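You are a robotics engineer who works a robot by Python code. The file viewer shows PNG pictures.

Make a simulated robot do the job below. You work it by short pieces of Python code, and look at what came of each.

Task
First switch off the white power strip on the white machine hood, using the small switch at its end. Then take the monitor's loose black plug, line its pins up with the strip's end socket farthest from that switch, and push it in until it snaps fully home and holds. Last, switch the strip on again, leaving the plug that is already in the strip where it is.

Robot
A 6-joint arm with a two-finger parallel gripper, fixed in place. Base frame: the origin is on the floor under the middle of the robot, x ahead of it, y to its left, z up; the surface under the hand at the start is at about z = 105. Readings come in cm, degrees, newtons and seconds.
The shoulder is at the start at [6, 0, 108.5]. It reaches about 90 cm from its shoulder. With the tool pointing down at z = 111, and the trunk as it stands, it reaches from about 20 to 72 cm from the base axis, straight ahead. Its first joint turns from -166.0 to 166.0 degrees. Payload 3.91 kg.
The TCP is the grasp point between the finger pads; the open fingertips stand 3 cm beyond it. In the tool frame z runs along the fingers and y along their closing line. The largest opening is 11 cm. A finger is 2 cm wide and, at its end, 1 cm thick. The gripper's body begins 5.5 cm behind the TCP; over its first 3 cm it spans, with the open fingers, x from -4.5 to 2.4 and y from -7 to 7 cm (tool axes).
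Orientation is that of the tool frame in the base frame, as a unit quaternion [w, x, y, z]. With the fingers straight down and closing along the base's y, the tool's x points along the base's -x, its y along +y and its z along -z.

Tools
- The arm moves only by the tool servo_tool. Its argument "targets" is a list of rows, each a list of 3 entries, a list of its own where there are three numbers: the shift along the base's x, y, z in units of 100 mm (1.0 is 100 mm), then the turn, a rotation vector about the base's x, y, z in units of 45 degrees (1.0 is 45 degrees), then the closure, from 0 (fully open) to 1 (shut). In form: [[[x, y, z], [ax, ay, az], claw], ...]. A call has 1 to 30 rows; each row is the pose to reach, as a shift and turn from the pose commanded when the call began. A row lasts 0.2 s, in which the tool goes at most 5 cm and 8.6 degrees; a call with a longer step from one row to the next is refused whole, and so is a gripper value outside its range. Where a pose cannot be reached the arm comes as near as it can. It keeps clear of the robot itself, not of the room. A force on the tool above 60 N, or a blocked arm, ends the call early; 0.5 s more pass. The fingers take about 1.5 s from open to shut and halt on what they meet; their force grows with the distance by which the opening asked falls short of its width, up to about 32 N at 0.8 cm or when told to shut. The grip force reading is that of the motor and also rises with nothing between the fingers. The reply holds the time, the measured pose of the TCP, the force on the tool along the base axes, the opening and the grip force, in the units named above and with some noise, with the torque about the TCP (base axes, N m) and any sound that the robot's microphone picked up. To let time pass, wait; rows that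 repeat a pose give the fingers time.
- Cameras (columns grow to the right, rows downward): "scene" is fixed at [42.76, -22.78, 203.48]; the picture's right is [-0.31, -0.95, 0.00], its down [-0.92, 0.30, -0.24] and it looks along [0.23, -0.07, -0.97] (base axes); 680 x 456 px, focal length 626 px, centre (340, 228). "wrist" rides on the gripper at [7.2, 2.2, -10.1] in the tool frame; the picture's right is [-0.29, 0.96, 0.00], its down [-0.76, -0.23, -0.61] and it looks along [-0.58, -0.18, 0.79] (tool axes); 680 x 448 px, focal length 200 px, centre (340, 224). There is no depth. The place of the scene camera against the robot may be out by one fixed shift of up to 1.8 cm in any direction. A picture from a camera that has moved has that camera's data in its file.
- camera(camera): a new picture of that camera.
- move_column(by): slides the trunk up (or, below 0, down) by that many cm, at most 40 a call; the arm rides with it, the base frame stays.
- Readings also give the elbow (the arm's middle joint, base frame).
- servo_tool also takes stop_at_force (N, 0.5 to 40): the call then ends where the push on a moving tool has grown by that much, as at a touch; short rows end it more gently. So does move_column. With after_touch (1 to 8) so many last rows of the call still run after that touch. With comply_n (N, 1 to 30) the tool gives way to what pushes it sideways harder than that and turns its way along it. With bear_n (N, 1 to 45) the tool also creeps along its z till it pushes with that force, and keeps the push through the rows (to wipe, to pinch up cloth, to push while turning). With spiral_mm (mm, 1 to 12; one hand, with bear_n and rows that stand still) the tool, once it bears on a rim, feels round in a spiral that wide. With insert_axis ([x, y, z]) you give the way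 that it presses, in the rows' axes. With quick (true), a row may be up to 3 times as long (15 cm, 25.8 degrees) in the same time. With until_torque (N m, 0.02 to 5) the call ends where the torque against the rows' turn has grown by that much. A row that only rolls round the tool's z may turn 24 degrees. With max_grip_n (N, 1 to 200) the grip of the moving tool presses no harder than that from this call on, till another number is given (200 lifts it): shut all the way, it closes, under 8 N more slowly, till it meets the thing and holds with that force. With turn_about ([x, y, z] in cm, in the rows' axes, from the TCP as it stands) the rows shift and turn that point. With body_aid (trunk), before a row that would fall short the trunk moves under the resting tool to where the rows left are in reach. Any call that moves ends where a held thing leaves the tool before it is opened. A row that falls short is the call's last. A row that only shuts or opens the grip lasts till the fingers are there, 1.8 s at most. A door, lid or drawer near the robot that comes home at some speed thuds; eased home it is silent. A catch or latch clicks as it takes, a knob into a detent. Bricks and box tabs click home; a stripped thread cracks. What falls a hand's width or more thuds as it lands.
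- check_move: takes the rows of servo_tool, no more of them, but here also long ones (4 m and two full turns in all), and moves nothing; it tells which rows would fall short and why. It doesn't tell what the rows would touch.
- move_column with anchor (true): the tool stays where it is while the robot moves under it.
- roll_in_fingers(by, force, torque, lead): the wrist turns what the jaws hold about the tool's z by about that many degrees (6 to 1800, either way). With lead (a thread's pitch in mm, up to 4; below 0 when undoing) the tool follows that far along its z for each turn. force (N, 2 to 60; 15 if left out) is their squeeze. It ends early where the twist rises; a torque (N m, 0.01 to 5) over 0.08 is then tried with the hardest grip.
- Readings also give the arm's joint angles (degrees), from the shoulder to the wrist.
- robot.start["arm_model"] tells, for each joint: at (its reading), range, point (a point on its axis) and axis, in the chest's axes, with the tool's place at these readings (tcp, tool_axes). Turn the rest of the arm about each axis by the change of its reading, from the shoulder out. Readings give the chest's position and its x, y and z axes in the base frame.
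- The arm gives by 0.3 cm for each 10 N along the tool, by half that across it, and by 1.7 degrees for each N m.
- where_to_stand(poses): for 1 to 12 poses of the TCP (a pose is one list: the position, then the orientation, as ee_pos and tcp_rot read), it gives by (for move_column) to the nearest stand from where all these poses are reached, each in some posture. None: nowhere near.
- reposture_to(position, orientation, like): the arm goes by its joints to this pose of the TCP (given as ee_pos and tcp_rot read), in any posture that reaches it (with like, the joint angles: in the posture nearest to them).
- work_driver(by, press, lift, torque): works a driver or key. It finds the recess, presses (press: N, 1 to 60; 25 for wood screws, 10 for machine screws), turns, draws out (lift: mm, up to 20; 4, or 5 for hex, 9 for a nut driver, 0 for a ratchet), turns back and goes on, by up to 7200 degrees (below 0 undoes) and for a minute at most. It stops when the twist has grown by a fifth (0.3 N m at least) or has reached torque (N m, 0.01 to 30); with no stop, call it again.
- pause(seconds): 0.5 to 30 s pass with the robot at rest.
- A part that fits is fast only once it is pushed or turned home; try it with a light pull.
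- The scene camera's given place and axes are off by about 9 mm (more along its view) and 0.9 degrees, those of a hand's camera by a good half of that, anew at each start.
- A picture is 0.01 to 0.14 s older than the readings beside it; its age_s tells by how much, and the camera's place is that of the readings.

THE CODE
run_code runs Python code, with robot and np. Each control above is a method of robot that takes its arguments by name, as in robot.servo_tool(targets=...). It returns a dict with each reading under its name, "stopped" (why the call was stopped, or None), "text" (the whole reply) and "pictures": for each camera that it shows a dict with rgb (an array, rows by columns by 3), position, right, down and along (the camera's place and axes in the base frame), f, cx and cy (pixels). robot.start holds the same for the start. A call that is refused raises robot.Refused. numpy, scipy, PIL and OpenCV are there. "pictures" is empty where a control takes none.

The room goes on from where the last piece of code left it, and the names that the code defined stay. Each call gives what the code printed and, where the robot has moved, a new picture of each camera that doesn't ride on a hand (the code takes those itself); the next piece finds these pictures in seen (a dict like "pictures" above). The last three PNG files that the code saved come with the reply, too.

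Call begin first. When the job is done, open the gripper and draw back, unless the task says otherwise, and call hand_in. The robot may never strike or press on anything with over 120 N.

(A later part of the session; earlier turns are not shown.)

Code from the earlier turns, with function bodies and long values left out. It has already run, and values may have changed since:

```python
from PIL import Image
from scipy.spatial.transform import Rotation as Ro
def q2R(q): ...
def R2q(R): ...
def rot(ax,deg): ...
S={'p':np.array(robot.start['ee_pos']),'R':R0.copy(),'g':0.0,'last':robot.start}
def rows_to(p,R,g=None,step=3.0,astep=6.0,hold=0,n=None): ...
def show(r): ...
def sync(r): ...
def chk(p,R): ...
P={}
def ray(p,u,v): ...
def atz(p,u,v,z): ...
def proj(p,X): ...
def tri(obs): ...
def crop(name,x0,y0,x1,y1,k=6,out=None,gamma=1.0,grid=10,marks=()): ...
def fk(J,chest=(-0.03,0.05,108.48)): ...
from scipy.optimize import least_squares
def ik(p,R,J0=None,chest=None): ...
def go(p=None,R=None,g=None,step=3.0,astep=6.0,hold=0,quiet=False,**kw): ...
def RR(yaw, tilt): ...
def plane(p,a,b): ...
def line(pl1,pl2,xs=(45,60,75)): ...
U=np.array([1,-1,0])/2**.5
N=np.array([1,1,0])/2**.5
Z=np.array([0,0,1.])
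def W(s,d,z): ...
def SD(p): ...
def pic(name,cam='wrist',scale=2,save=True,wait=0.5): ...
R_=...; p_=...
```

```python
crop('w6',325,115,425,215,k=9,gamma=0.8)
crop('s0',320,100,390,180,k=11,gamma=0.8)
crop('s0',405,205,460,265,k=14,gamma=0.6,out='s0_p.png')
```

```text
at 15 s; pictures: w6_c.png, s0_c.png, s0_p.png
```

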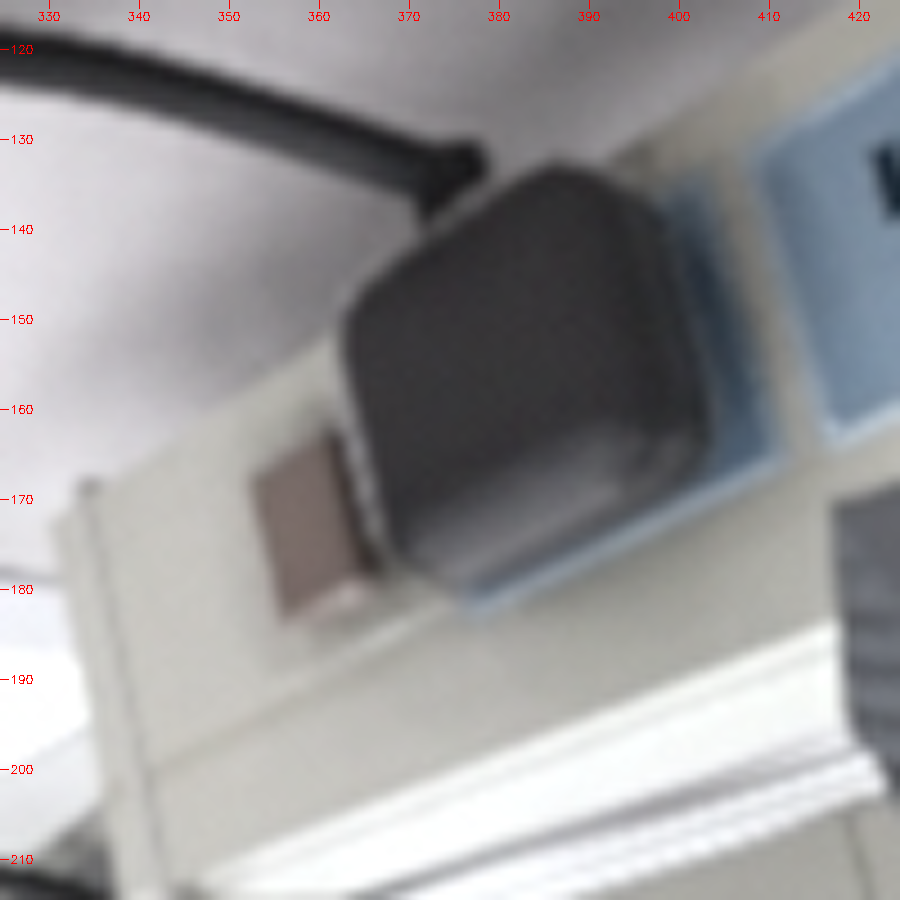

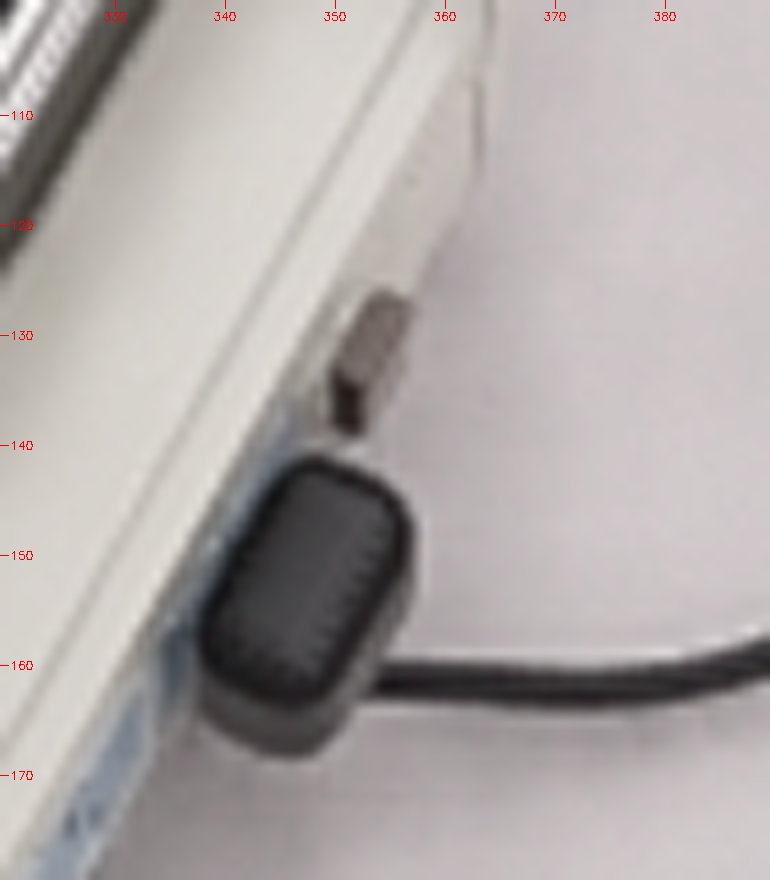

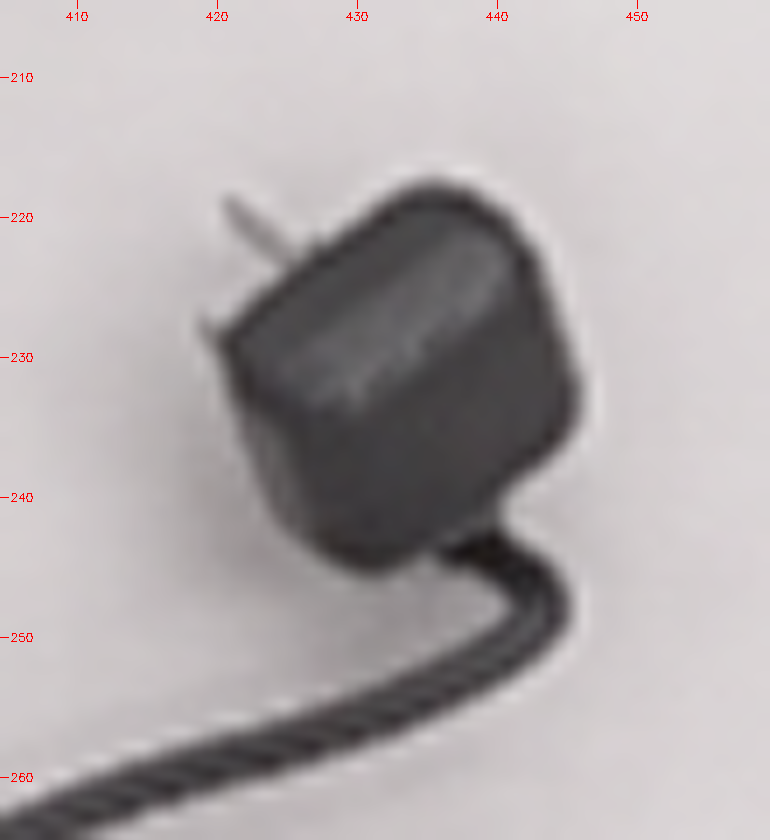

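```python
go(g=1.0)
for p_,R_ in [(W(80,23,114),RR(10,50)),(W(81,24,114),RR(0,45)),(W(80,23,114),RR(15,60))]:
    print(p_,ik(p_,R_))
go(W(80,23,114.5),RR(8,50),hold=1,step=2)
pic('w7')
crop('w7',325,115,445,215,k=8,gamma=0.8)
```

```text
t 17.2 pos [67.78, -39.64, 116.96] F [-0.4, -0.2, 0.2] T [0.02, -0.01, 0.0] w 0.0 23.7 J [41.6, 59.0, 0.0, 23.0, 36.1, 69.9, -55.3] elb [28.15, -19.6, 129.95] stop None
   >> mean force: [-0.03, -0.2, -0.03]
   >> joints allow a turn about the tool's z of: [220.0, -110.0]
   err 0.12 0.43
[ 72.832 -40.305 114.   ] (array([ 39.969,  71.02 ,   0.   ,   7.021,  38.752,  69.574, -53.074]), 0.0)
[ 74.246 -40.305 114.   ] (array([ 36.877,  73.704,   0.   ,  -0.659,  26.77 ,  70.424, -37.54 ]), 0.0)
[ 72.832 -40.305 114.   ] (array([ 42.122,  69.947,   0.   ,  14.144,  53.124,  65.402, -66.75 ]), 0.0)
t 18.4 pos [72.75, -40.32, 114.42] F [0.4, 0.5, 0.0] T [0.01, -0.01, -0.01] w 0.0 23.5 J [39.8, 68.4, 0.0, 11.4, 38.4, 66.6, -52.5] elb [31.23, -21.02, 124.88] stop None
   >> joints allow a turn about the tool's z of: [220.0, -120.0]
   err 0.12 0.41
at 19 s; pictures: scene, w7.png, w7_c.png
```

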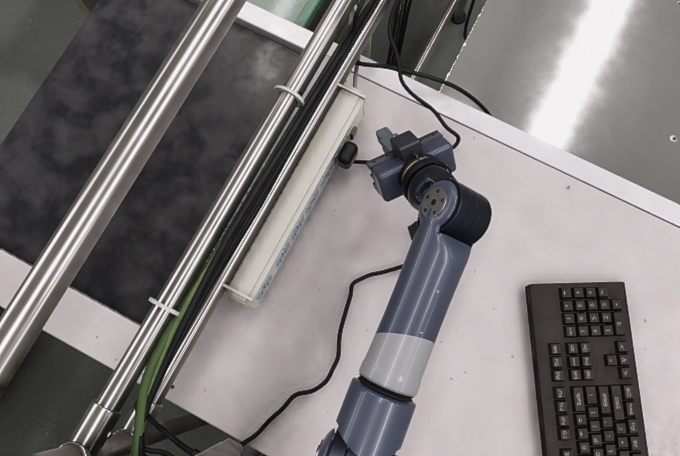

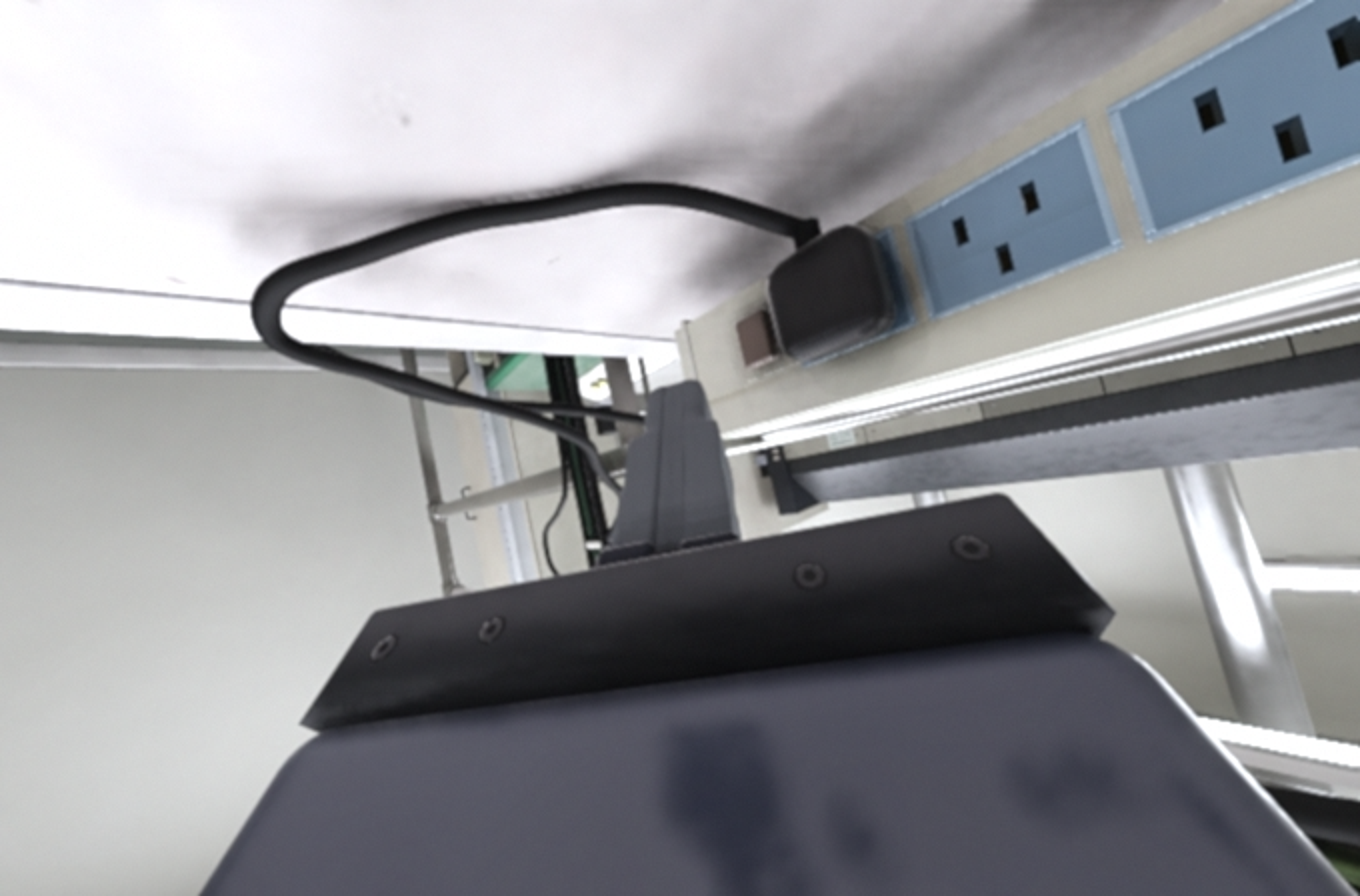

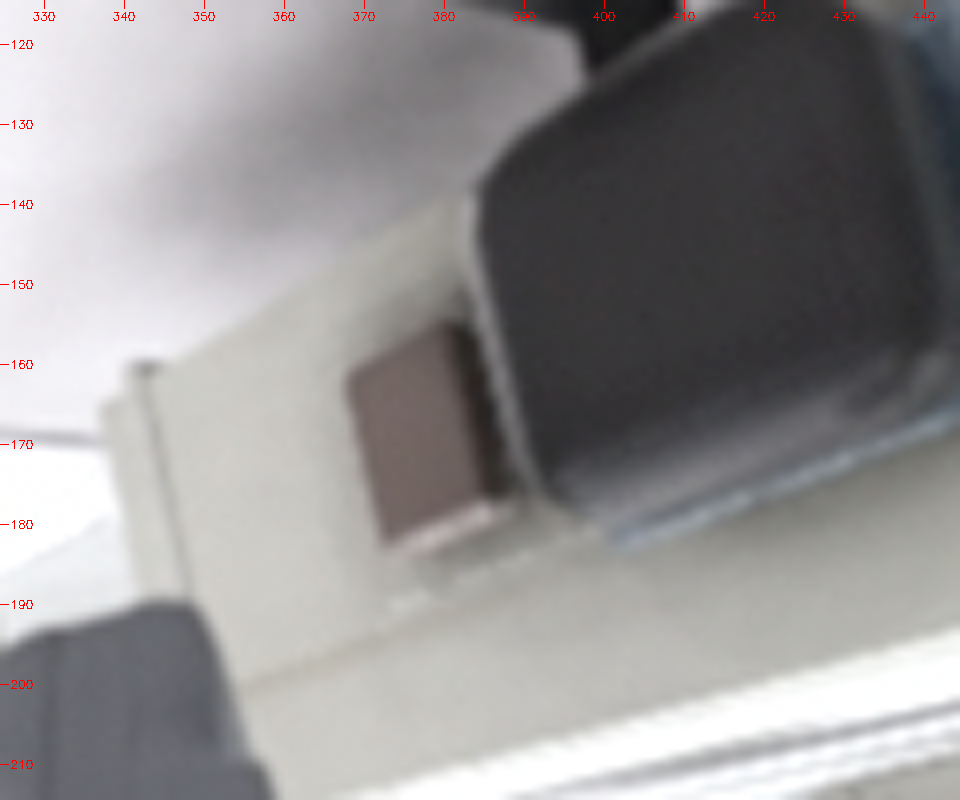

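```python
from scipy import ndimage as ndi
def slots(name):
    im=P[name]['rgb'].astype(float)
    g=im.mean(2)
    blue=(im[...,2]-im[...,0]>28)&(im[...,1]-im[...,0]>12)&(g>70)
    blue=ndi.binary_opening(blue)
    lab,n=ndi.label(blue);out=[]
    for i in range(1,n+1):
        m=lab==i
        if m.sum()<120: continue
        f=ndi.binary_fill_holes(m);h=f&~m
        l2,n2=ndi.label(h);bg=np.median(g[m])
        for j in range(1,n2+1):
            mm=ndi.binary_dilation(l2==j,iterations=2)
            if g[mm].min()>0.7*bg: continue
            w=np.clip((0.88*bg-g)/(0.4*bg),0,1)*mm
            yy,xx=np.indices(g.shape)
            out.append((round((w*xx).sum()/w.sum()+.5,2),round((w*yy).sum()/w.sum()+.5,2)))
    return out
def onplane(p,u,v,d=30.3):
    p=P[p];r=ray(p,u,v);return p['position']+r*(d-p['position']@N)/(r@N)
for n in ['w3','w4','w5','w6','w7']:
    print(n)
    for u,v in sorted(slots(n)): print('  ',u,v,SD(onplane(n,u,v)))
```

```text
w3
   282.35 219.81 [ 63.99   30.3   110.163]
   289.5 228.58 [ 63.207  30.3   111.493]
   294.44 216.69 [ 62.343  30.3   110.177]
   318.39 210.89 [ 59.203  30.3   110.25 ]
   326.62 219.92 [ 58.407  30.3   111.597]
   331.5 207.55 [ 57.542  30.3   110.269]
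   365.35 199.27 [ 53.453  30.3   110.356]
   374.84 208.73 [ 52.672  30.3   111.727]
   379.63 196.01 [ 51.812  30.3   110.418]
w4
   167.44 258.25 [ 73.948  30.3   109.85 ]
   207.57 261.78 [ 68.253  30.3   111.425]
   214.59 248.02 [ 67.382  30.3   110.07 ]
   288.14 244.26 [ 58.571  30.3   111.628]
   294.66 229.87 [ 57.712  30.3   110.311]
   333.36 220.69 [ 53.585  30.3   110.373]
   343.79 232.4 [ 52.782  30.3   111.773]
   349.93 216.75 [ 51.912  30.3   110.397]
w5
   222.53 243.67 [ 73.702  30.3   109.737]
   304.4 224.72 [ 63.958  30.3   109.97 ]
   313.59 236.06 [ 63.156  30.3   111.363]
   320.0 221.08 [ 62.282  30.3   110.007]
   350.92 213.9 [ 59.11   30.3   110.081]
   362.04 225.38 [ 58.304  30.3   111.467]
   368.15 210.02 [ 57.426  30.3   110.132]
   412.44 199.77 [ 53.337  30.3   110.23 ]
w6
   424.09 135.06 [ 73.006  30.3   109.876]
   436.95 143.73 [ 72.197  30.3   111.244]
   442.53 124.77 [ 71.34   30.3   109.924]
   484.77 100.69 [ 68.208  30.3   109.978]
   503.83 109.66 [ 67.403  30.3   111.351]
   512.43 85.27 [ 66.56  30.3  110.03]
   579.28 47.46 [ 63.449  30.3   110.097]
   610.39 55.42 [ 62.65  30.3  111.46]
   625.91 21.03 [ 61.797  30.3   110.129]
w7
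   480.32 115.82 [ 72.816  30.3   110.011]
   502.43 129.43 [ 71.996  30.3   111.395]
   515.09 98.84 [ 71.118  30.3   110.046]
   604.74 55.15 [ 67.966  30.3   110.115]
   645.91 69.65 [ 67.151  30.3   111.497]
at 19 s; pictures: none, as the robot has not moved
```

```python
S0=[52.7,58.4,63.1,67.9,72.7]
OBS=[]
def addobs(n):
    for u,v in slots(n):
        q=SD(onplane(n,u,v)); 
        zc=110.35-0.023*(q[0]-52.7)
        best=min(((np.hypot(q[0]-(s0+ds),q[2]-(zc+dz)),k,j) for k,s0 in enumerate(S0) for j,(ds,dz) in enumerate([(-.83,0),(.83,0),(0,1.37)])))
        if best[0]<0.8: OBS.append((n,best[1],best[2],u,v))
        else: print('skip',n,u,v,q)
for n in ['w3','w4','w5','w6','w7']: addobs(n)
def camc(p,m,e=None):
    # corrected camera: m = mount error (shift in tool axes, rotvec deg in tool axes)
    Rt=q2R(p['q']); Rc=Ro.from_rotvec(Rt@np.radians(m[3:6])).as_matrix()
    c=dict(p); c['position']=p['position']+Rt@m[:3]
    if e is not None:
        Rc=Ro.from_rotvec(np.radians(e[3:])).as_matrix()@Rc; c['position']=c['position']+e[:3]
    for k in('right','down','along'): c[k]=Rc@p[k]
    return c
B0=np.array([U,N,Z]).T
def stripf(x):
    return W(*x[6:9]), B0@Ro.from_rotvec(np.radians(x[9:12])).as_matrix()
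def slotpos(x,k,j):
    o,B=stripf(x); s=0 if k==0 else x[12+k-1]
    ds,dz=[(-x[16],0),(x[16],0),(0,x[17])][j]
    return o+B@np.array([s+ds,0,dz])
def BA():
    names=sorted(set(o[0] for o in OBS))
    x0=np.r_[np.zeros(6),52.7,30.3,110.35,0,0,0,5.7,10.4,15.2,20,.83,1.37,np.zeros(6*len(names))]
    def f(x,raw=False):
        C={n:camc(P[n],x[:6],x[18+6*i:24+6*i]) for i,n in enumerate(names)}
        r=[(proj(C[n],slotpos(x,k,j))-[u,v]) for n,k,j,u,v in OBS]
        if raw: return np.array(r)
        e=x[18:].reshape(-1,6)
        return np.r_[np.ravel(r)/0.2,x[:3]/0.3,x[3:6]/0.35,(e[:,:3]/0.03).ravel(),(e[:,3:]/0.06).ravel()]
    s=least_squares(f,x0,loss='soft_l1')
    sd=np.sqrt(np.diag(np.linalg.inv(s.jac.T@s.jac)))
    print('mount',s.x[:6],sd[:6]);print('strip',s.x[6:12],sd[6:12]);print('geom',s.x[12:18]);print('rms',np.sqrt((f(s.x,True)**2).mean()))
    print(dict(zip(names,s.x[18:].reshape(-1,6))))
    return s.x
X=BA()
def tric(obs): 
    a,r=tri([(camc(P[n],X[:6]),u,v) for n,u,v in obs]); return SD(a),r
for a,b in [((353,168),(368.3,161.5)),((361,162.6),(380.6,154.5)),((364.8,178),(385.5,177.3)),((356.5,183.3),(373.3,183.5))]:
    print(tric([('w6',*a),('w7',*b)]), [SD(onplane(n,*q,d=29.8)) for n,q in (('w6',a),('w7',b))])
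```

```text
mount [ 0.072 -0.168  0.035  0.087  0.069 -0.049] [0.209 0.164 0.212 0.188 0.155 0.197]
strip [ 52.827  29.45  110.56    0.116   1.021  -0.586] [0.22  0.226 0.27  0.726 0.131 0.353]
geom [ 5.512 10.105 14.661 19.228  0.794  1.293]
rms 0.10490193884033626
{'w3': array([ 0.   ,  0.   , -0.001,  0.008,  0.011, -0.005]), 'w4': array([ 0.006, -0.027, -0.03 , -0.028,  0.015, -0.041]), 'w5': array([-0.005,  0.039,  0.09 ,  0.027, -0.038,  0.061]), 'w6': array([-0.021,  0.002,  0.006,  0.009,  0.007,  0.013]), 'w7': array([ 0.018, -0.006, -0.013, -0.011,  0.005, -0.018])}
(array([ 80.908,  28.563, 109.559]), [[0.1, -0.1], [-0.1, 0.1]]) [array([ 81.638,  29.8  , 109.078]), array([ 81.541,  29.8  , 109.211])]
(array([ 79.356,  28.185, 109.717]), [[0.2, -0.2], [-0.2, 0.3]]) [array([ 80.297,  29.8  , 109.042]), array([ 80.099,  29.8  , 109.202])]
(array([ 79.209,  27.917, 111.645]), [[-0.1, 0.1], [0.2, -0.2]]) [array([ 80.296,  29.8  , 110.988]), array([ 80.175,  29.8  , 111.279])]
(array([ 80.509,  27.994, 111.685]), [[-0.1, 0.1], [0.2, -0.1]]) [array([ 81.661,  29.8  , 111.069]), array([ 81.583,  29.8  , 111.344])]
at 19 s; pictures: none, as the robot has not moved
```

```python
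def RT(yaw,tilt,roll=180): return RR(yaw,tilt)@rot([0,0,1],roll)
go(W(72,16,120),RR(0,40),quiet=True)
go(R=RT(0,40,90),astep=8,quiet=True)
go(R=RT(0,40,180),astep=8)
pic('w8')
print(ik(W(80,22,113),RT(8,50)))
go(W(80,22,113),RT(8,50),step=2,hold=1)
pic('w9')
```

```text
t 26.0 pos [62.21, -39.71, 119.75] F [0.0, 0.5, -0.1] T [-0.03, 0.02, 0.02] w 0.0 23.5 J [42.7, 47.3, 0.0, 37.0, 28.0, 67.1, 132.9] elb [24.04, -16.94, 135.34] stop None
   >> joints allow a turn about the tool's z of: [40.0, -300.0]
   err 0.27 0.41
(array([ 40.514,  68.384,   0.   ,  13.973,  39.169,  65.317, 125.196]), 0.0)
t 28.5 pos [71.98, -41.06, 112.67] F [-0.1, -0.5, -0.3] T [-0.01, 0.0, 0.01] w 0.0 23.6 J [40.7, 68.3, 0.0, 14.3, 39.1, 65.7, 125.0] elb [30.94, -21.14, 124.73] stop None
   >> joints allow a turn about the tool's z of: [40.0, -290.0]
   err 0.36 0.5
at 29 s; pictures: scene, w8.png, w9.png
```

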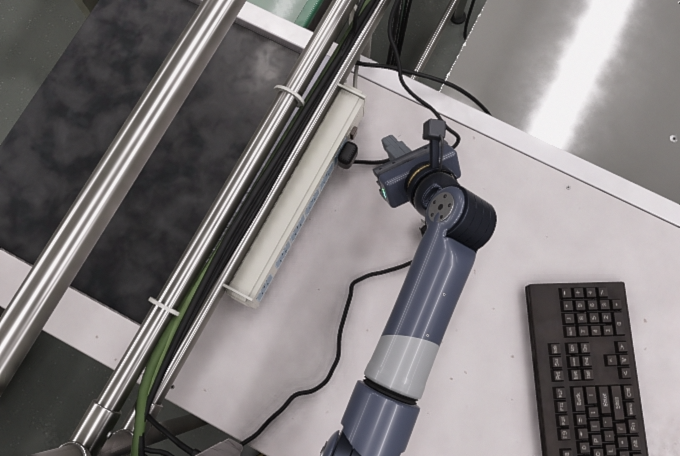

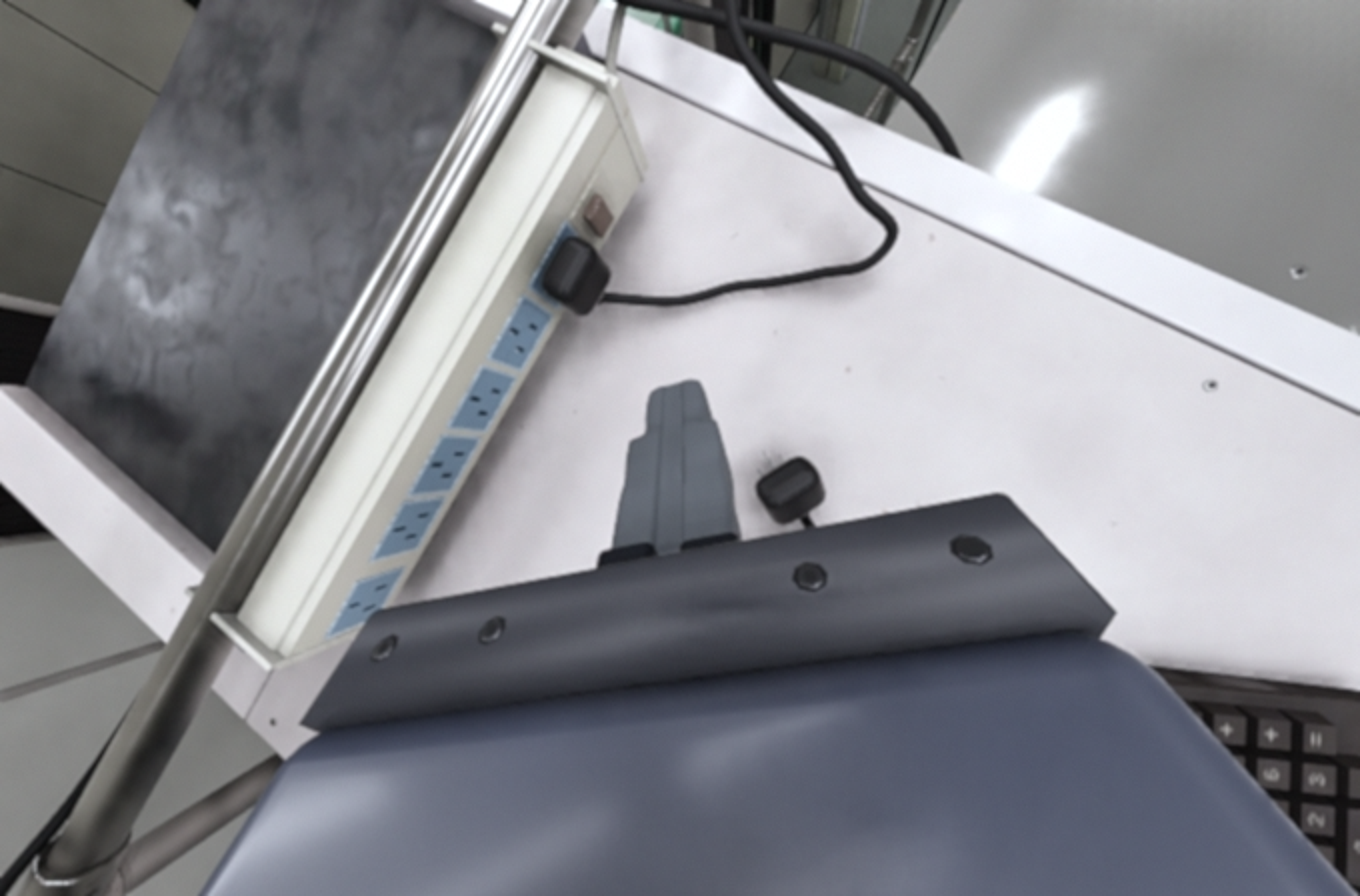

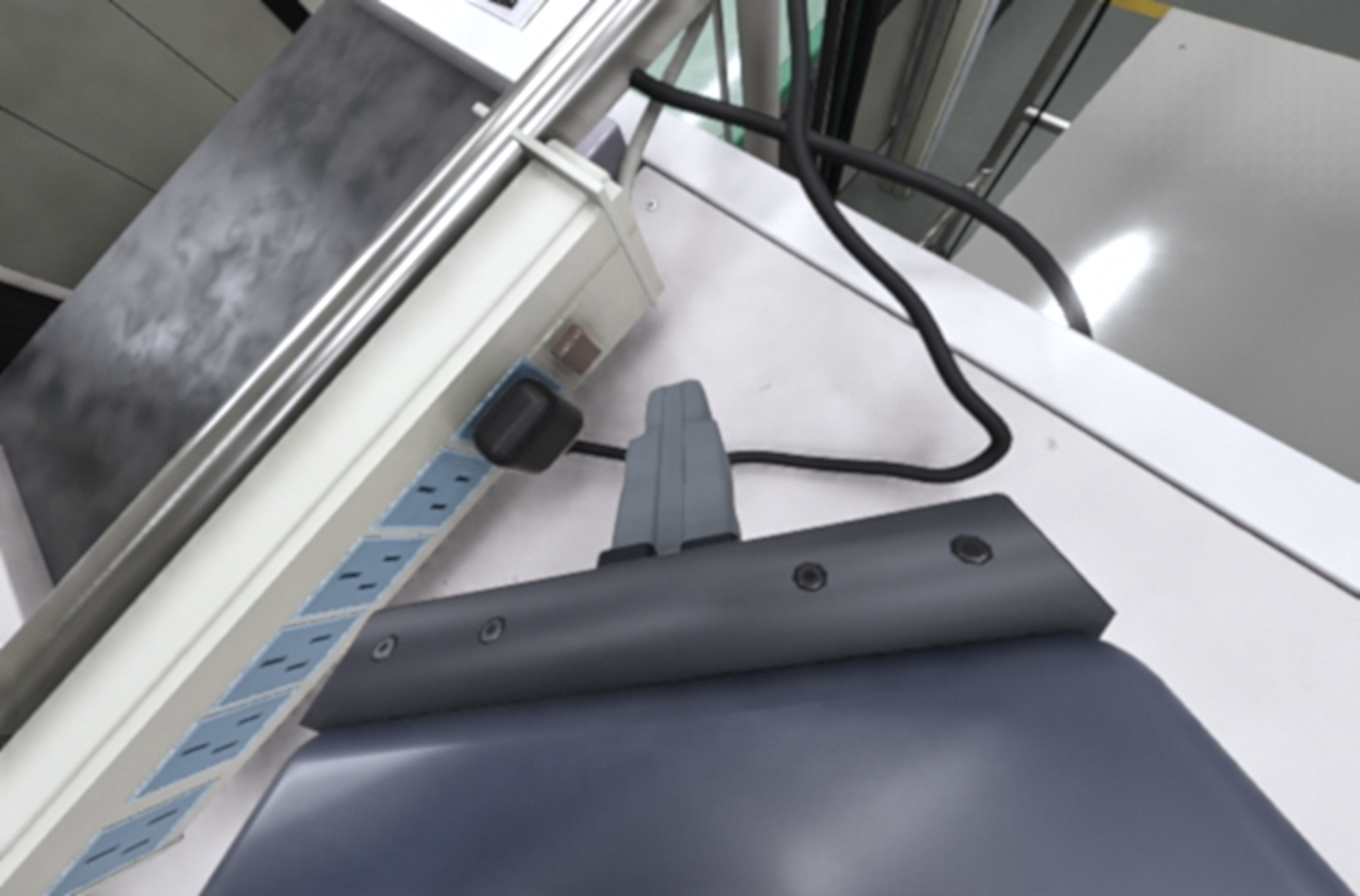

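```python
crop('w9',265,150,315,200,k=18,gamma=1.0,grid=5)
crop('w8',278,87,318,127,k=22,gamma=1.0,grid=5)
crop('w7',360,145,405,195,k=18,gamma=1.0,grid=5)
def addobs(n):
    c=camc(P[n],X[:6])
    for u,v in slots(n):
        best=min((np.linalg.norm(proj(c,slotpos(X,k,j))-[u,v]),k,j) for k in range(5) for j in range(3))
        if best[0]<5: OBS.append((n,best[1],best[2],u,v)); print(n,best)
        else: print('skip',n,u,v,best)
addobs('w8');addobs('w9')
X=BA()
```

```text
w8 (np.float64(4.771204515941183), 4, 1)
w8 (np.float64(4.658037887105535), 4, 2)
w8 (np.float64(4.353664106772893), 3, 1)
w8 (np.float64(4.452221721050069), 3, 2)
w8 (np.float64(4.329073348439307), 3, 0)
w8 (np.float64(4.155217757702952), 2, 2)
w8 (np.float64(3.9854117696918627), 2, 0)
w9 (np.float64(3.506598669320657), 4, 1)
w9 (np.float64(3.379876471670462), 4, 2)
w9 (np.float64(3.3173505133557377), 4, 0)
w9 (np.float64(3.3294624895616995), 3, 1)
w9 (np.float64(3.142047960967259), 3, 2)
w9 (np.float64(3.7344208860063755), 3, 0)
w9 (np.float64(2.474080886271505), 2, 2)
w9 (np.float64(4.423850041652707), 2, 2)
mount [ 0.215 -0.057  0.218 -0.137  0.189 -0.325] [0.045 0.033 0.159 0.075 0.117 0.112]
strip [ 52.587  29.503 110.266   0.003   1.086  -0.137] [0.04  0.139 0.167 0.516 0.091 0.161]
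geom [ 5.532 10.148 14.723 19.319  0.798  1.297]
rms 0.27034258819115836
{'w3': array([-0.001, -0.005, -0.001,  0.011,  0.017, -0.016]), 'w4': array([-0.002, -0.009, -0.038, -0.021,  0.024, -0.019]), 'w5': array([ 0.013,  0.065,  0.083,  0.036, -0.044,  0.06 ]), 'w6': array([-0.011, -0.004,  0.004,  0.   ,  0.001,  0.002]), 'w7': array([ 0.017, -0.003, -0.032, -0.016,  0.014, -0.015]), 'w8': array([ 0.008, -0.044,  0.002, -0.036, -0.003, -0.031]), 'w9': array([-0.029,  0.023,  0.013,  0.017,  0.004,  0.042])}
at 29 s; pictures: w9_c.png, w8_c.png, w7_c.png
```

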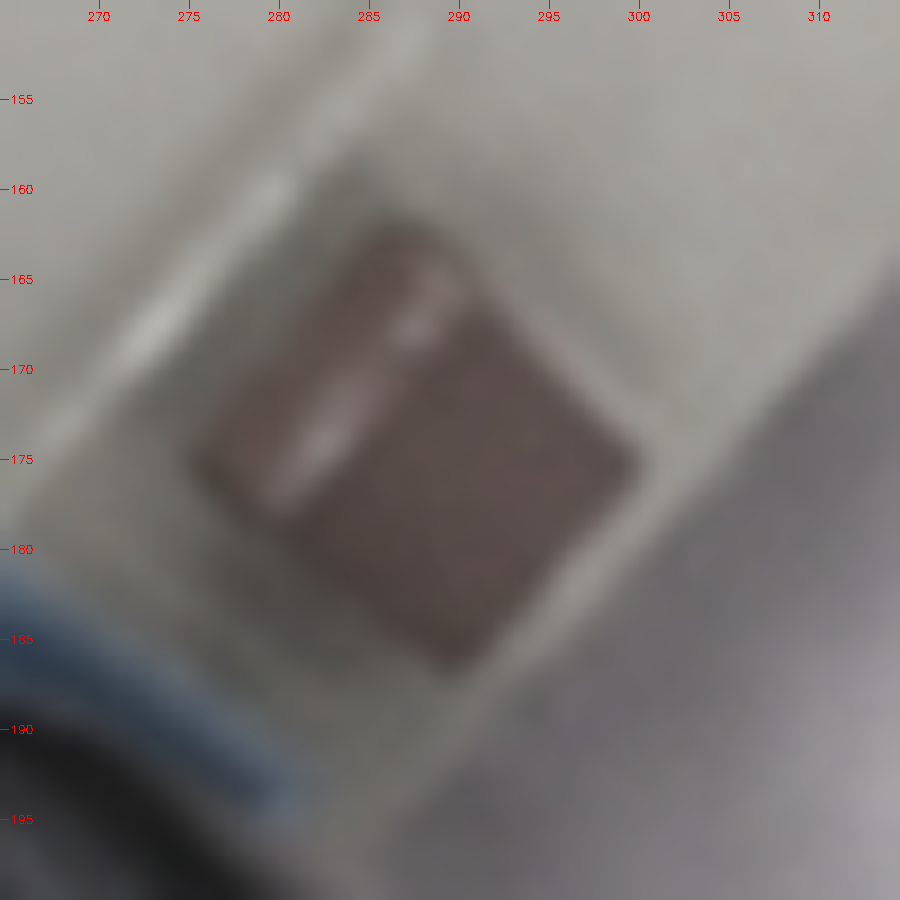

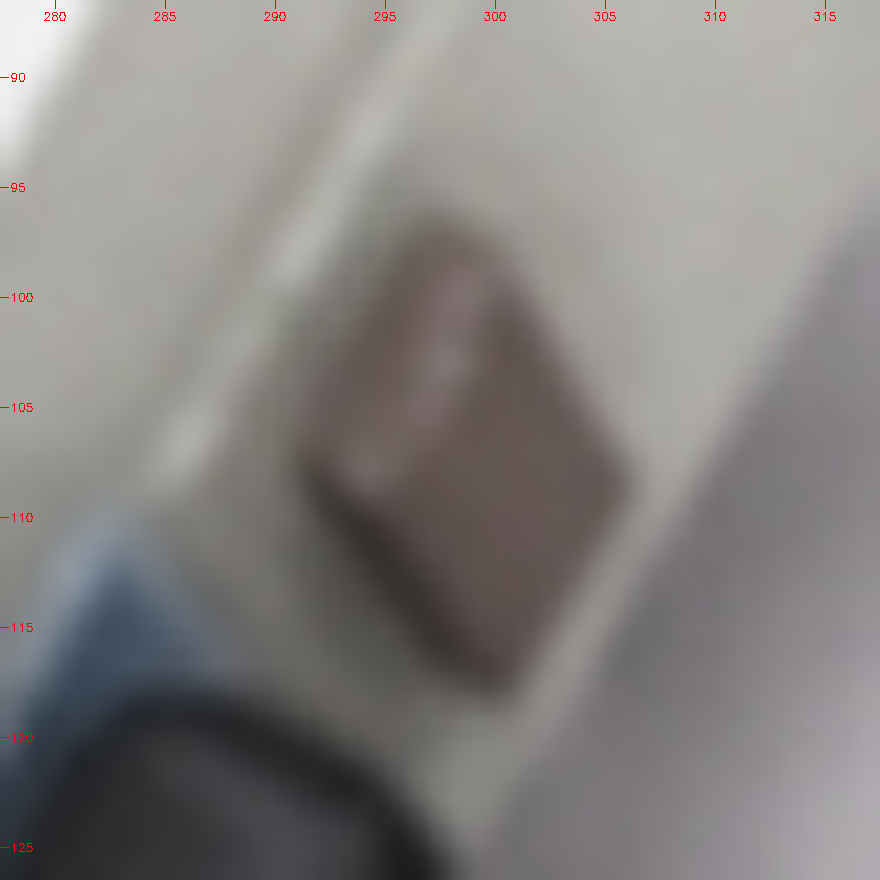

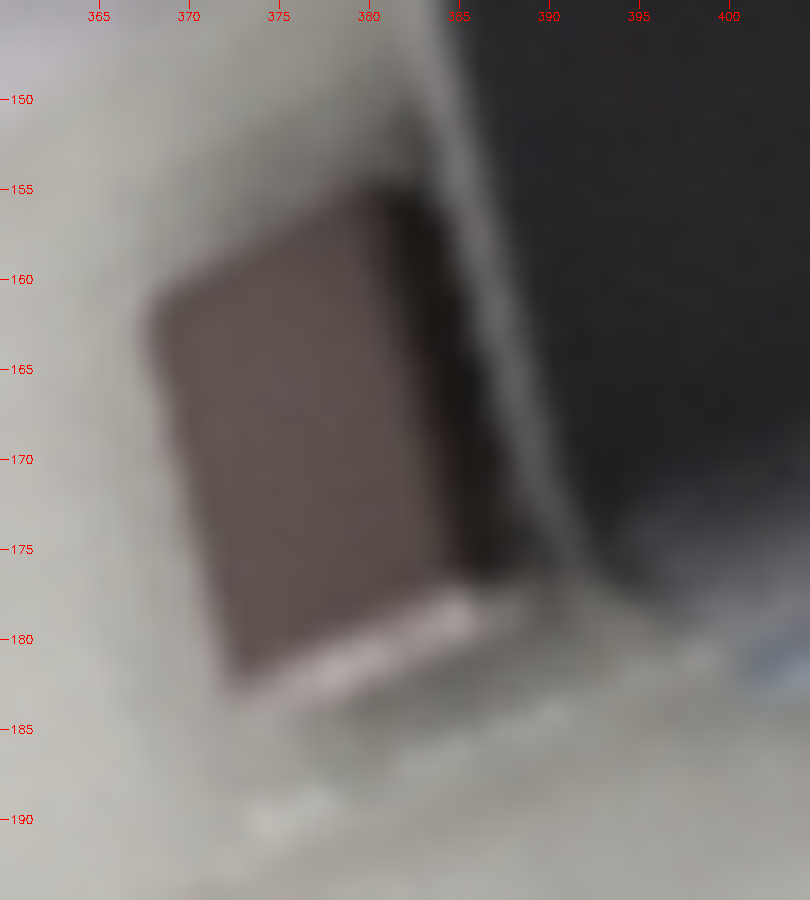

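```python
OBS=[o for o in OBS if not (o[0]=='w9' and o[1]==2)]
X=BA()
cs={'fb':[('w7',367.5,161.3),('w9',300.5,175.2),('w8',306.3,108.5),('w6',352.5,167.5)],
'nb':[('w7',380.3,154.2),('w9',289.8,187.8),('w8',300.5,119),('w6',360.7,162.3)],
'nt':[('w7',385,177.5),('w9',279.8,178.3),('w8',294.5,109.5),('w6',364.3,177.8)],
'ft':[('w7',372.3,183.3),('w9',290.8,165),('w8',300.3,98.5),('w6',356,183)]}
for k,o in cs.items(): print(k,tric([(n,u+.5,v+.5) for n,u,v in o]))
# fingertip in the tool frame
c=camc(P['w7'],X[:6]);Rt=q2R(P['w7']['q']);t=np.array(P['w7']['tcp'])
for uv in [(324.5,195.5),(349.5,189.5),(337,192),(315,219),(358,209.5)]:
    r=Rt.T@ray(c,*uv);o=Rt.T@(c['position']-t)
    print(uv,o,[o+r*(x-o[0])/r[0] for x in (0.5,0.75,1.0)])
c=camc(P['w5'],X[:6]);Rt=q2R(P['w5']['q']);t=np.array(P['w5']['tcp'])
for uv in [(417.5,171),(418,190),(430,168),(267,211),(277.5,229),(259,213),(447,247),(457,253),(254,291)]:
    r=Rt.T@ray(c,*uv);o=Rt.T@(c['position']-t);y=5.5 if uv[0]>340 else -5.5
    print(uv,o+r*(y-o[1])/r[1])
```

```text
mount [ 0.214 -0.058  0.216 -0.14   0.189 -0.325] [0.045 0.034 0.159 0.077 0.117 0.112]
strip [ 52.588  29.5   110.268   0.02    1.089  -0.132] [0.04  0.14  0.167 0.527 0.092 0.163]
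geom [ 5.531 10.147 14.722 19.319  0.798  1.297]
rms 0.13236467858077489
{'w3': array([-0.001, -0.005, -0.   ,  0.011,  0.017, -0.016]), 'w4': array([-0.002, -0.009, -0.038, -0.021,  0.024, -0.019]), 'w5': array([ 0.013,  0.065,  0.082,  0.036, -0.044,  0.06 ]), 'w6': array([-0.011, -0.004,  0.004,  0.   ,  0.001,  0.002]), 'w7': array([ 0.017, -0.003, -0.033, -0.016,  0.014, -0.015]), 'w8': array([ 0.008, -0.045,  0.002, -0.035, -0.003, -0.031]), 'w9': array([-0.029,  0.024,  0.013,  0.017,  0.004,  0.041])}
fb (array([ 80.873,  28.874, 109.206]), [[0.1, -0.5], [-0.9, 0.3], [0.5, -0.6], [-0.1, 0.1]])
nb (array([ 79.434,  28.784, 109.27 ]), [[0.1, -0.1], [-0.4, 0.2], [0.7, -0.5], [0.5, -0.1]])
nt (array([ 79.509,  28.793, 111.165]), [[0.1, -1.1], [-0.7, 0.4], [0.7, -0.6], [0.3, 0.6]])
ft (array([ 80.868,  28.833, 111.183]), [[0.3, -1.0], [-1.0, 0.5], [0.7, -0.8], [-0.1, 0.5]])
(324.5, 195.5) [  7.327   2.202 -10.015] [array([ 0.5  , -1.026,  3.461]), array([ 0.75 , -0.907,  2.967]), array([ 1.   , -0.789,  2.474])]
(349.5, 189.5) [  7.327   2.202 -10.015] [array([0.5  , 0.938, 3.353]), array([0.75 , 0.984, 2.864]), array([1.   , 1.031, 2.374])]
(337, 192) [  7.327   2.202 -10.015] [array([ 0.5  , -0.031,  3.486]), array([0.75 , 0.051, 2.991]), array([1.   , 0.133, 2.497])]
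(315, 219) [  7.327   2.202 -10.015] [array([ 0.5  , -1.498,  0.582]), array([ 0.75 , -1.363,  0.194]), array([ 1.   , -1.227, -0.194])]
(358, 209.5) [  7.327   2.202 -10.015] [array([0.5  , 1.364, 0.451]), array([0.75 , 1.394, 0.067]), array([ 1.   ,  1.425, -0.316])]
(417.5, 171) [1.131 5.5   2.567]
(418, 190) [-0.405  5.5    2.75 ]
(430, 168) [2.307 5.5   0.233]
(267, 211) [ 1.077 -5.5    2.694]
(277.5, 229) [-0.661 -5.5    2.612]
(259, 213) [ 1.608 -5.5    1.674]
(447, 247) [-1.345  5.5   -2.067]
(457, 253) [-0.682  5.5   -3.141]
(254, 291) [-0.724 -5.5   -3.028]
at 29 s; pictures: none, as the robot has not moved
```

```python
def meas(): return np.array(S['last']['ee_pos']), q2R(S['last']['tcp_rot'])
def fine(p,R,it=3,tol=0.06,atol=0.25):
    for i in range(it):
        pm,Rm=meas(); e=p-pm; er=Ro.from_matrix(R@Rm.T).as_rotvec()
        if np.linalg.norm(e)<tol and np.degrees(np.linalg.norm(er))<atol: break
        go(S['p']+0.8*e,Ro.from_rotvec(0.8*er).as_matrix()@S['R'],hold=2,quiet=True)
    pm,Rm=meas(); print('fine err',SD(p-pm),np.degrees(Ro.from_matrix(R@Rm.T).as_rotvec()),'cmd off',SD(S['p']-pm))
Rs=RT(12,57); corner=np.array([0.7,-0.85,2.9])
def tcp_for(c,R=Rs,k=corner): return c-R@k
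for d in (27,28.8,29.5):
    p_=tcp_for(W(80.2,d,110.45)); print(SD(p_),ik(p_,Rs))
chk(tcp_for(W(80.2,29.6,110.45)),Rs)
p_=tcp_for(W(80.2,27.6,110.45))
go(p_+np.array([0,0,0.8])-N*1.0,Rs,step=1.5,hold=1)
go(p_,Rs,step=0.5,hold=2,stop_at_force=5)
fine(p_,Rs)
pic('w10')
crop('w10',270,140,390,250,k=8)
```

```text
[ 79.381  24.178 111.442] (array([ 40.223,  66.889,   0.   ,  22.982,  50.541,  59.161, 112.987]), 0.0)
[ 79.381  25.978 111.442] (array([ 38.667,  67.399,   0.   ,  21.98 ,  49.696,  58.282, 114.595]), 0.0)
[ 79.381  26.678 111.442] (array([ 38.065,  67.641,   0.   ,  21.504,  49.335,  57.976, 115.265]), 0.0)
every row is in reach
t 29.7 pos [72.91, -39.41, 112.14] F [-0.5, 0.6, 0.0] T [0.05, 0.03, -0.03] w 0.0 23.8 J [40.6, 66.9, 0.0, 21.6, 49.8, 60.6, 114.2] elb [30.39, -21.02, 125.57] stop None
   >> joints allow a turn about the tool's z of: [50.0, -280.0]
   err 0.14 0.4
t 30.9 pos [73.48, -38.8, 111.43] F [-0.7, 0.3, 0.4] T [0.01, 0.01, 0.02] w 0.0 23.4 J [39.8, 67.2, 0.0, 22.1, 49.8, 59.5, 114.1] elb [30.81, -21.0, 125.42] stop None
   >> mean force: [0.22, 0.56, 0.24]
   >> joints allow a turn about the tool's z of: [50.0, -280.0]
   err 0.26 0.53
fine err [-0.056 -0.098  0.022] [ 0.101 -0.044  0.031] cmd off [-0.094  0.101  0.148]
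at 34 s; pictures: scene, w10.png, w10_c.png
```

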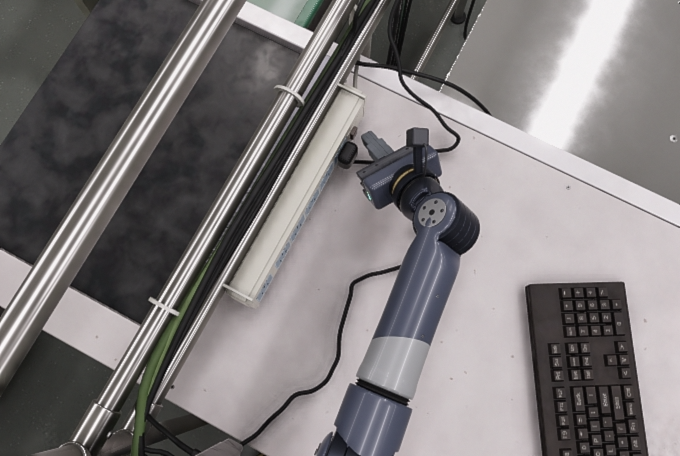

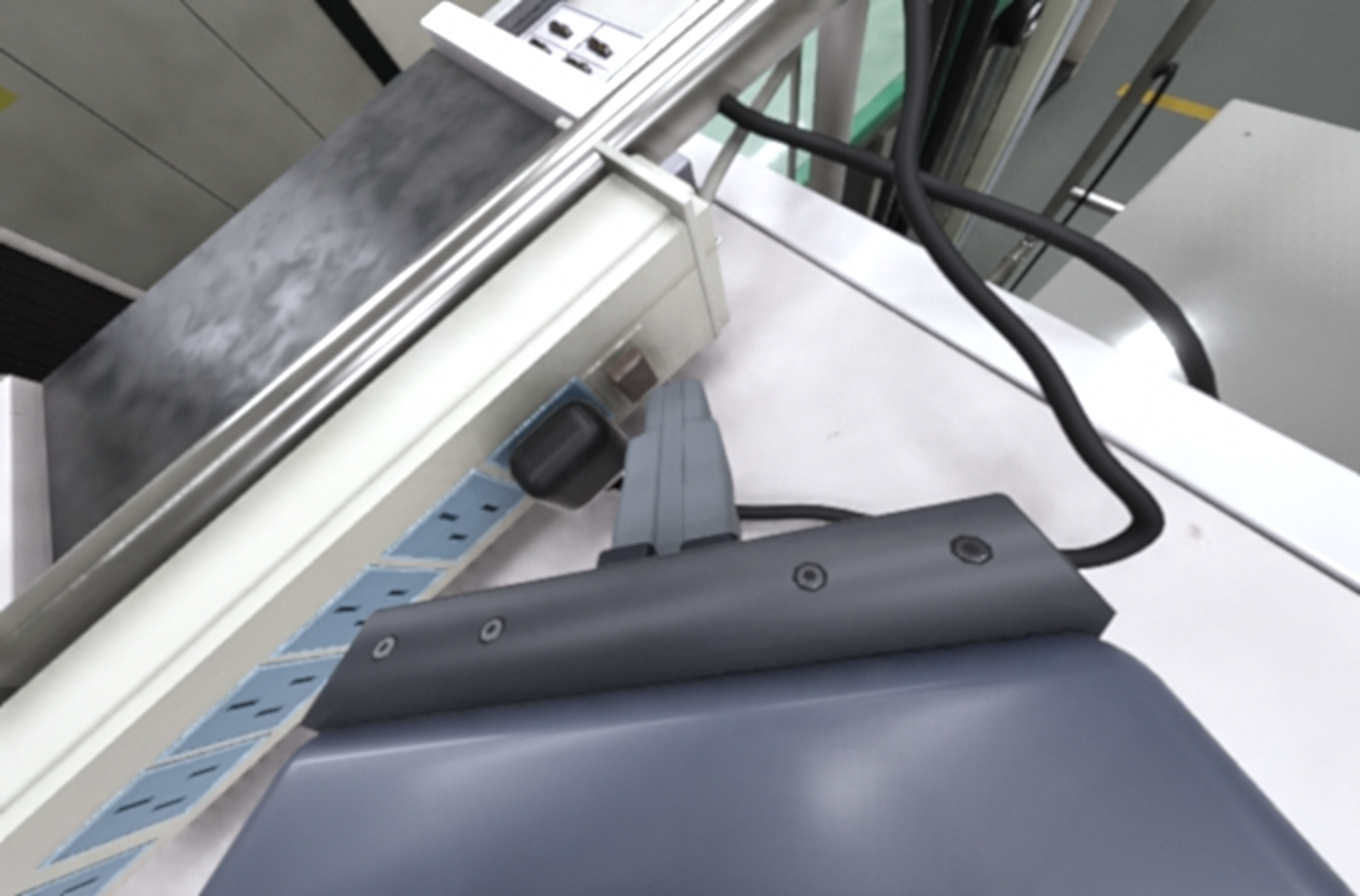

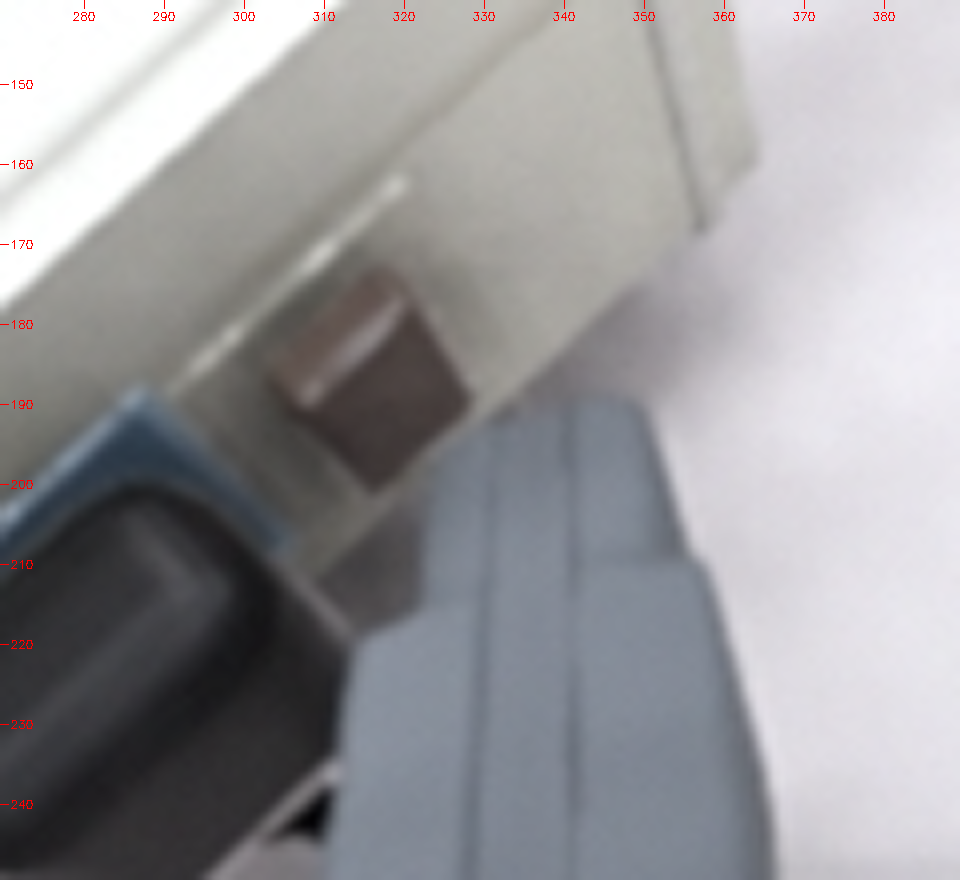

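```python
def extra(r):
    known=('clock','ee_pos','tcp_rot','wrist_force','torque','grip_width','grip_force','joint angles','elbow','trunk travel','chest','joints allow','mean force')
    return [l for l in r['text'].split('\n') if not l.startswith(known)]
def F(r): return SD(r.get('mean force',r['wrist_force']))
def stepN(dv,k=corner,hold=3):
    r=go(S['p']+dv,hold=hold,quiet=True)
    pm,Rm=meas()
    print('pt',SD(pm+Rm@k),'cmd',SD(S['p']+S['R']@k),'F',F(r),'T',SD(r['torque']),extra(r))
    return r
print(S['last'].keys())
r=stepN(U*0.15+N*0.6)
for i in range(14):
    r=stepN(N*0.1)
    if F(r)[1]<-9 or extra(r) or np.linalg.norm(F(r))>11: break
pic('w11',wait=0)
crop('w11',270,140,390,250,k=8)
```

```text
dict_keys(['stopped', 'text', 'clock', 'ee_pos', 'tcp_rot', 'wrist_force', 'mean force', 'torque', 'grip_width', 'grip_force', 'joint angles', 'elbow', 'trunk travel left (down, up)', 'chest position', 'chest axes', 'pictures'])
pt [ 80.388  28.257 110.455] cmd [ 80.323  28.403 110.596] F [ 0.262  0.177 -0.17 ] T [ 0.007 -0.007 -0.01 ] []
pt [ 80.473  28.342 110.385] cmd [ 80.323  28.503 110.596] F [ 0.064 -0.134  0.16 ] T [0.014 0.014 0.   ] []
pt [ 80.41   28.434 110.445] cmd [ 80.323  28.603 110.596] F [ 0.007 -0.757  0.14 ] T [ 0.014  0.014 -0.03 ] []
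pt [ 80.422  28.485 110.44 ] cmd [ 80.323  28.703 110.596] F [ 0.905 -2.319  0.39 ] T [-0.021  0.007 -0.07 ] []
pt [ 80.464  28.654 110.41 ] cmd [ 80.323  28.803 110.596] F [ 1.237 -2.581  0.43 ] T [-0.049 -0.007 -0.08 ] []
pt [ 80.464  28.683 110.41 ] cmd [ 80.323  28.903 110.596] F [ 1.294 -2.934  0.09 ] T [-0.057  0.    -0.08 ] []
pt [ 80.453  28.703 110.41 ] cmd [ 80.323  29.003 110.596] F [ 1.237 -2.864  1.29 ] T [ 0.    -0.028 -0.09 ] []
pt [ 80.453  28.76  110.47 ] cmd [ 80.323  29.103 110.596] F [-0.049 -3.486  1.55 ] T [ 0.035 -0.035 -0.01 ] ['heard: click']
at 41 s; pictures: scene, w11.png, w11_c.png
```

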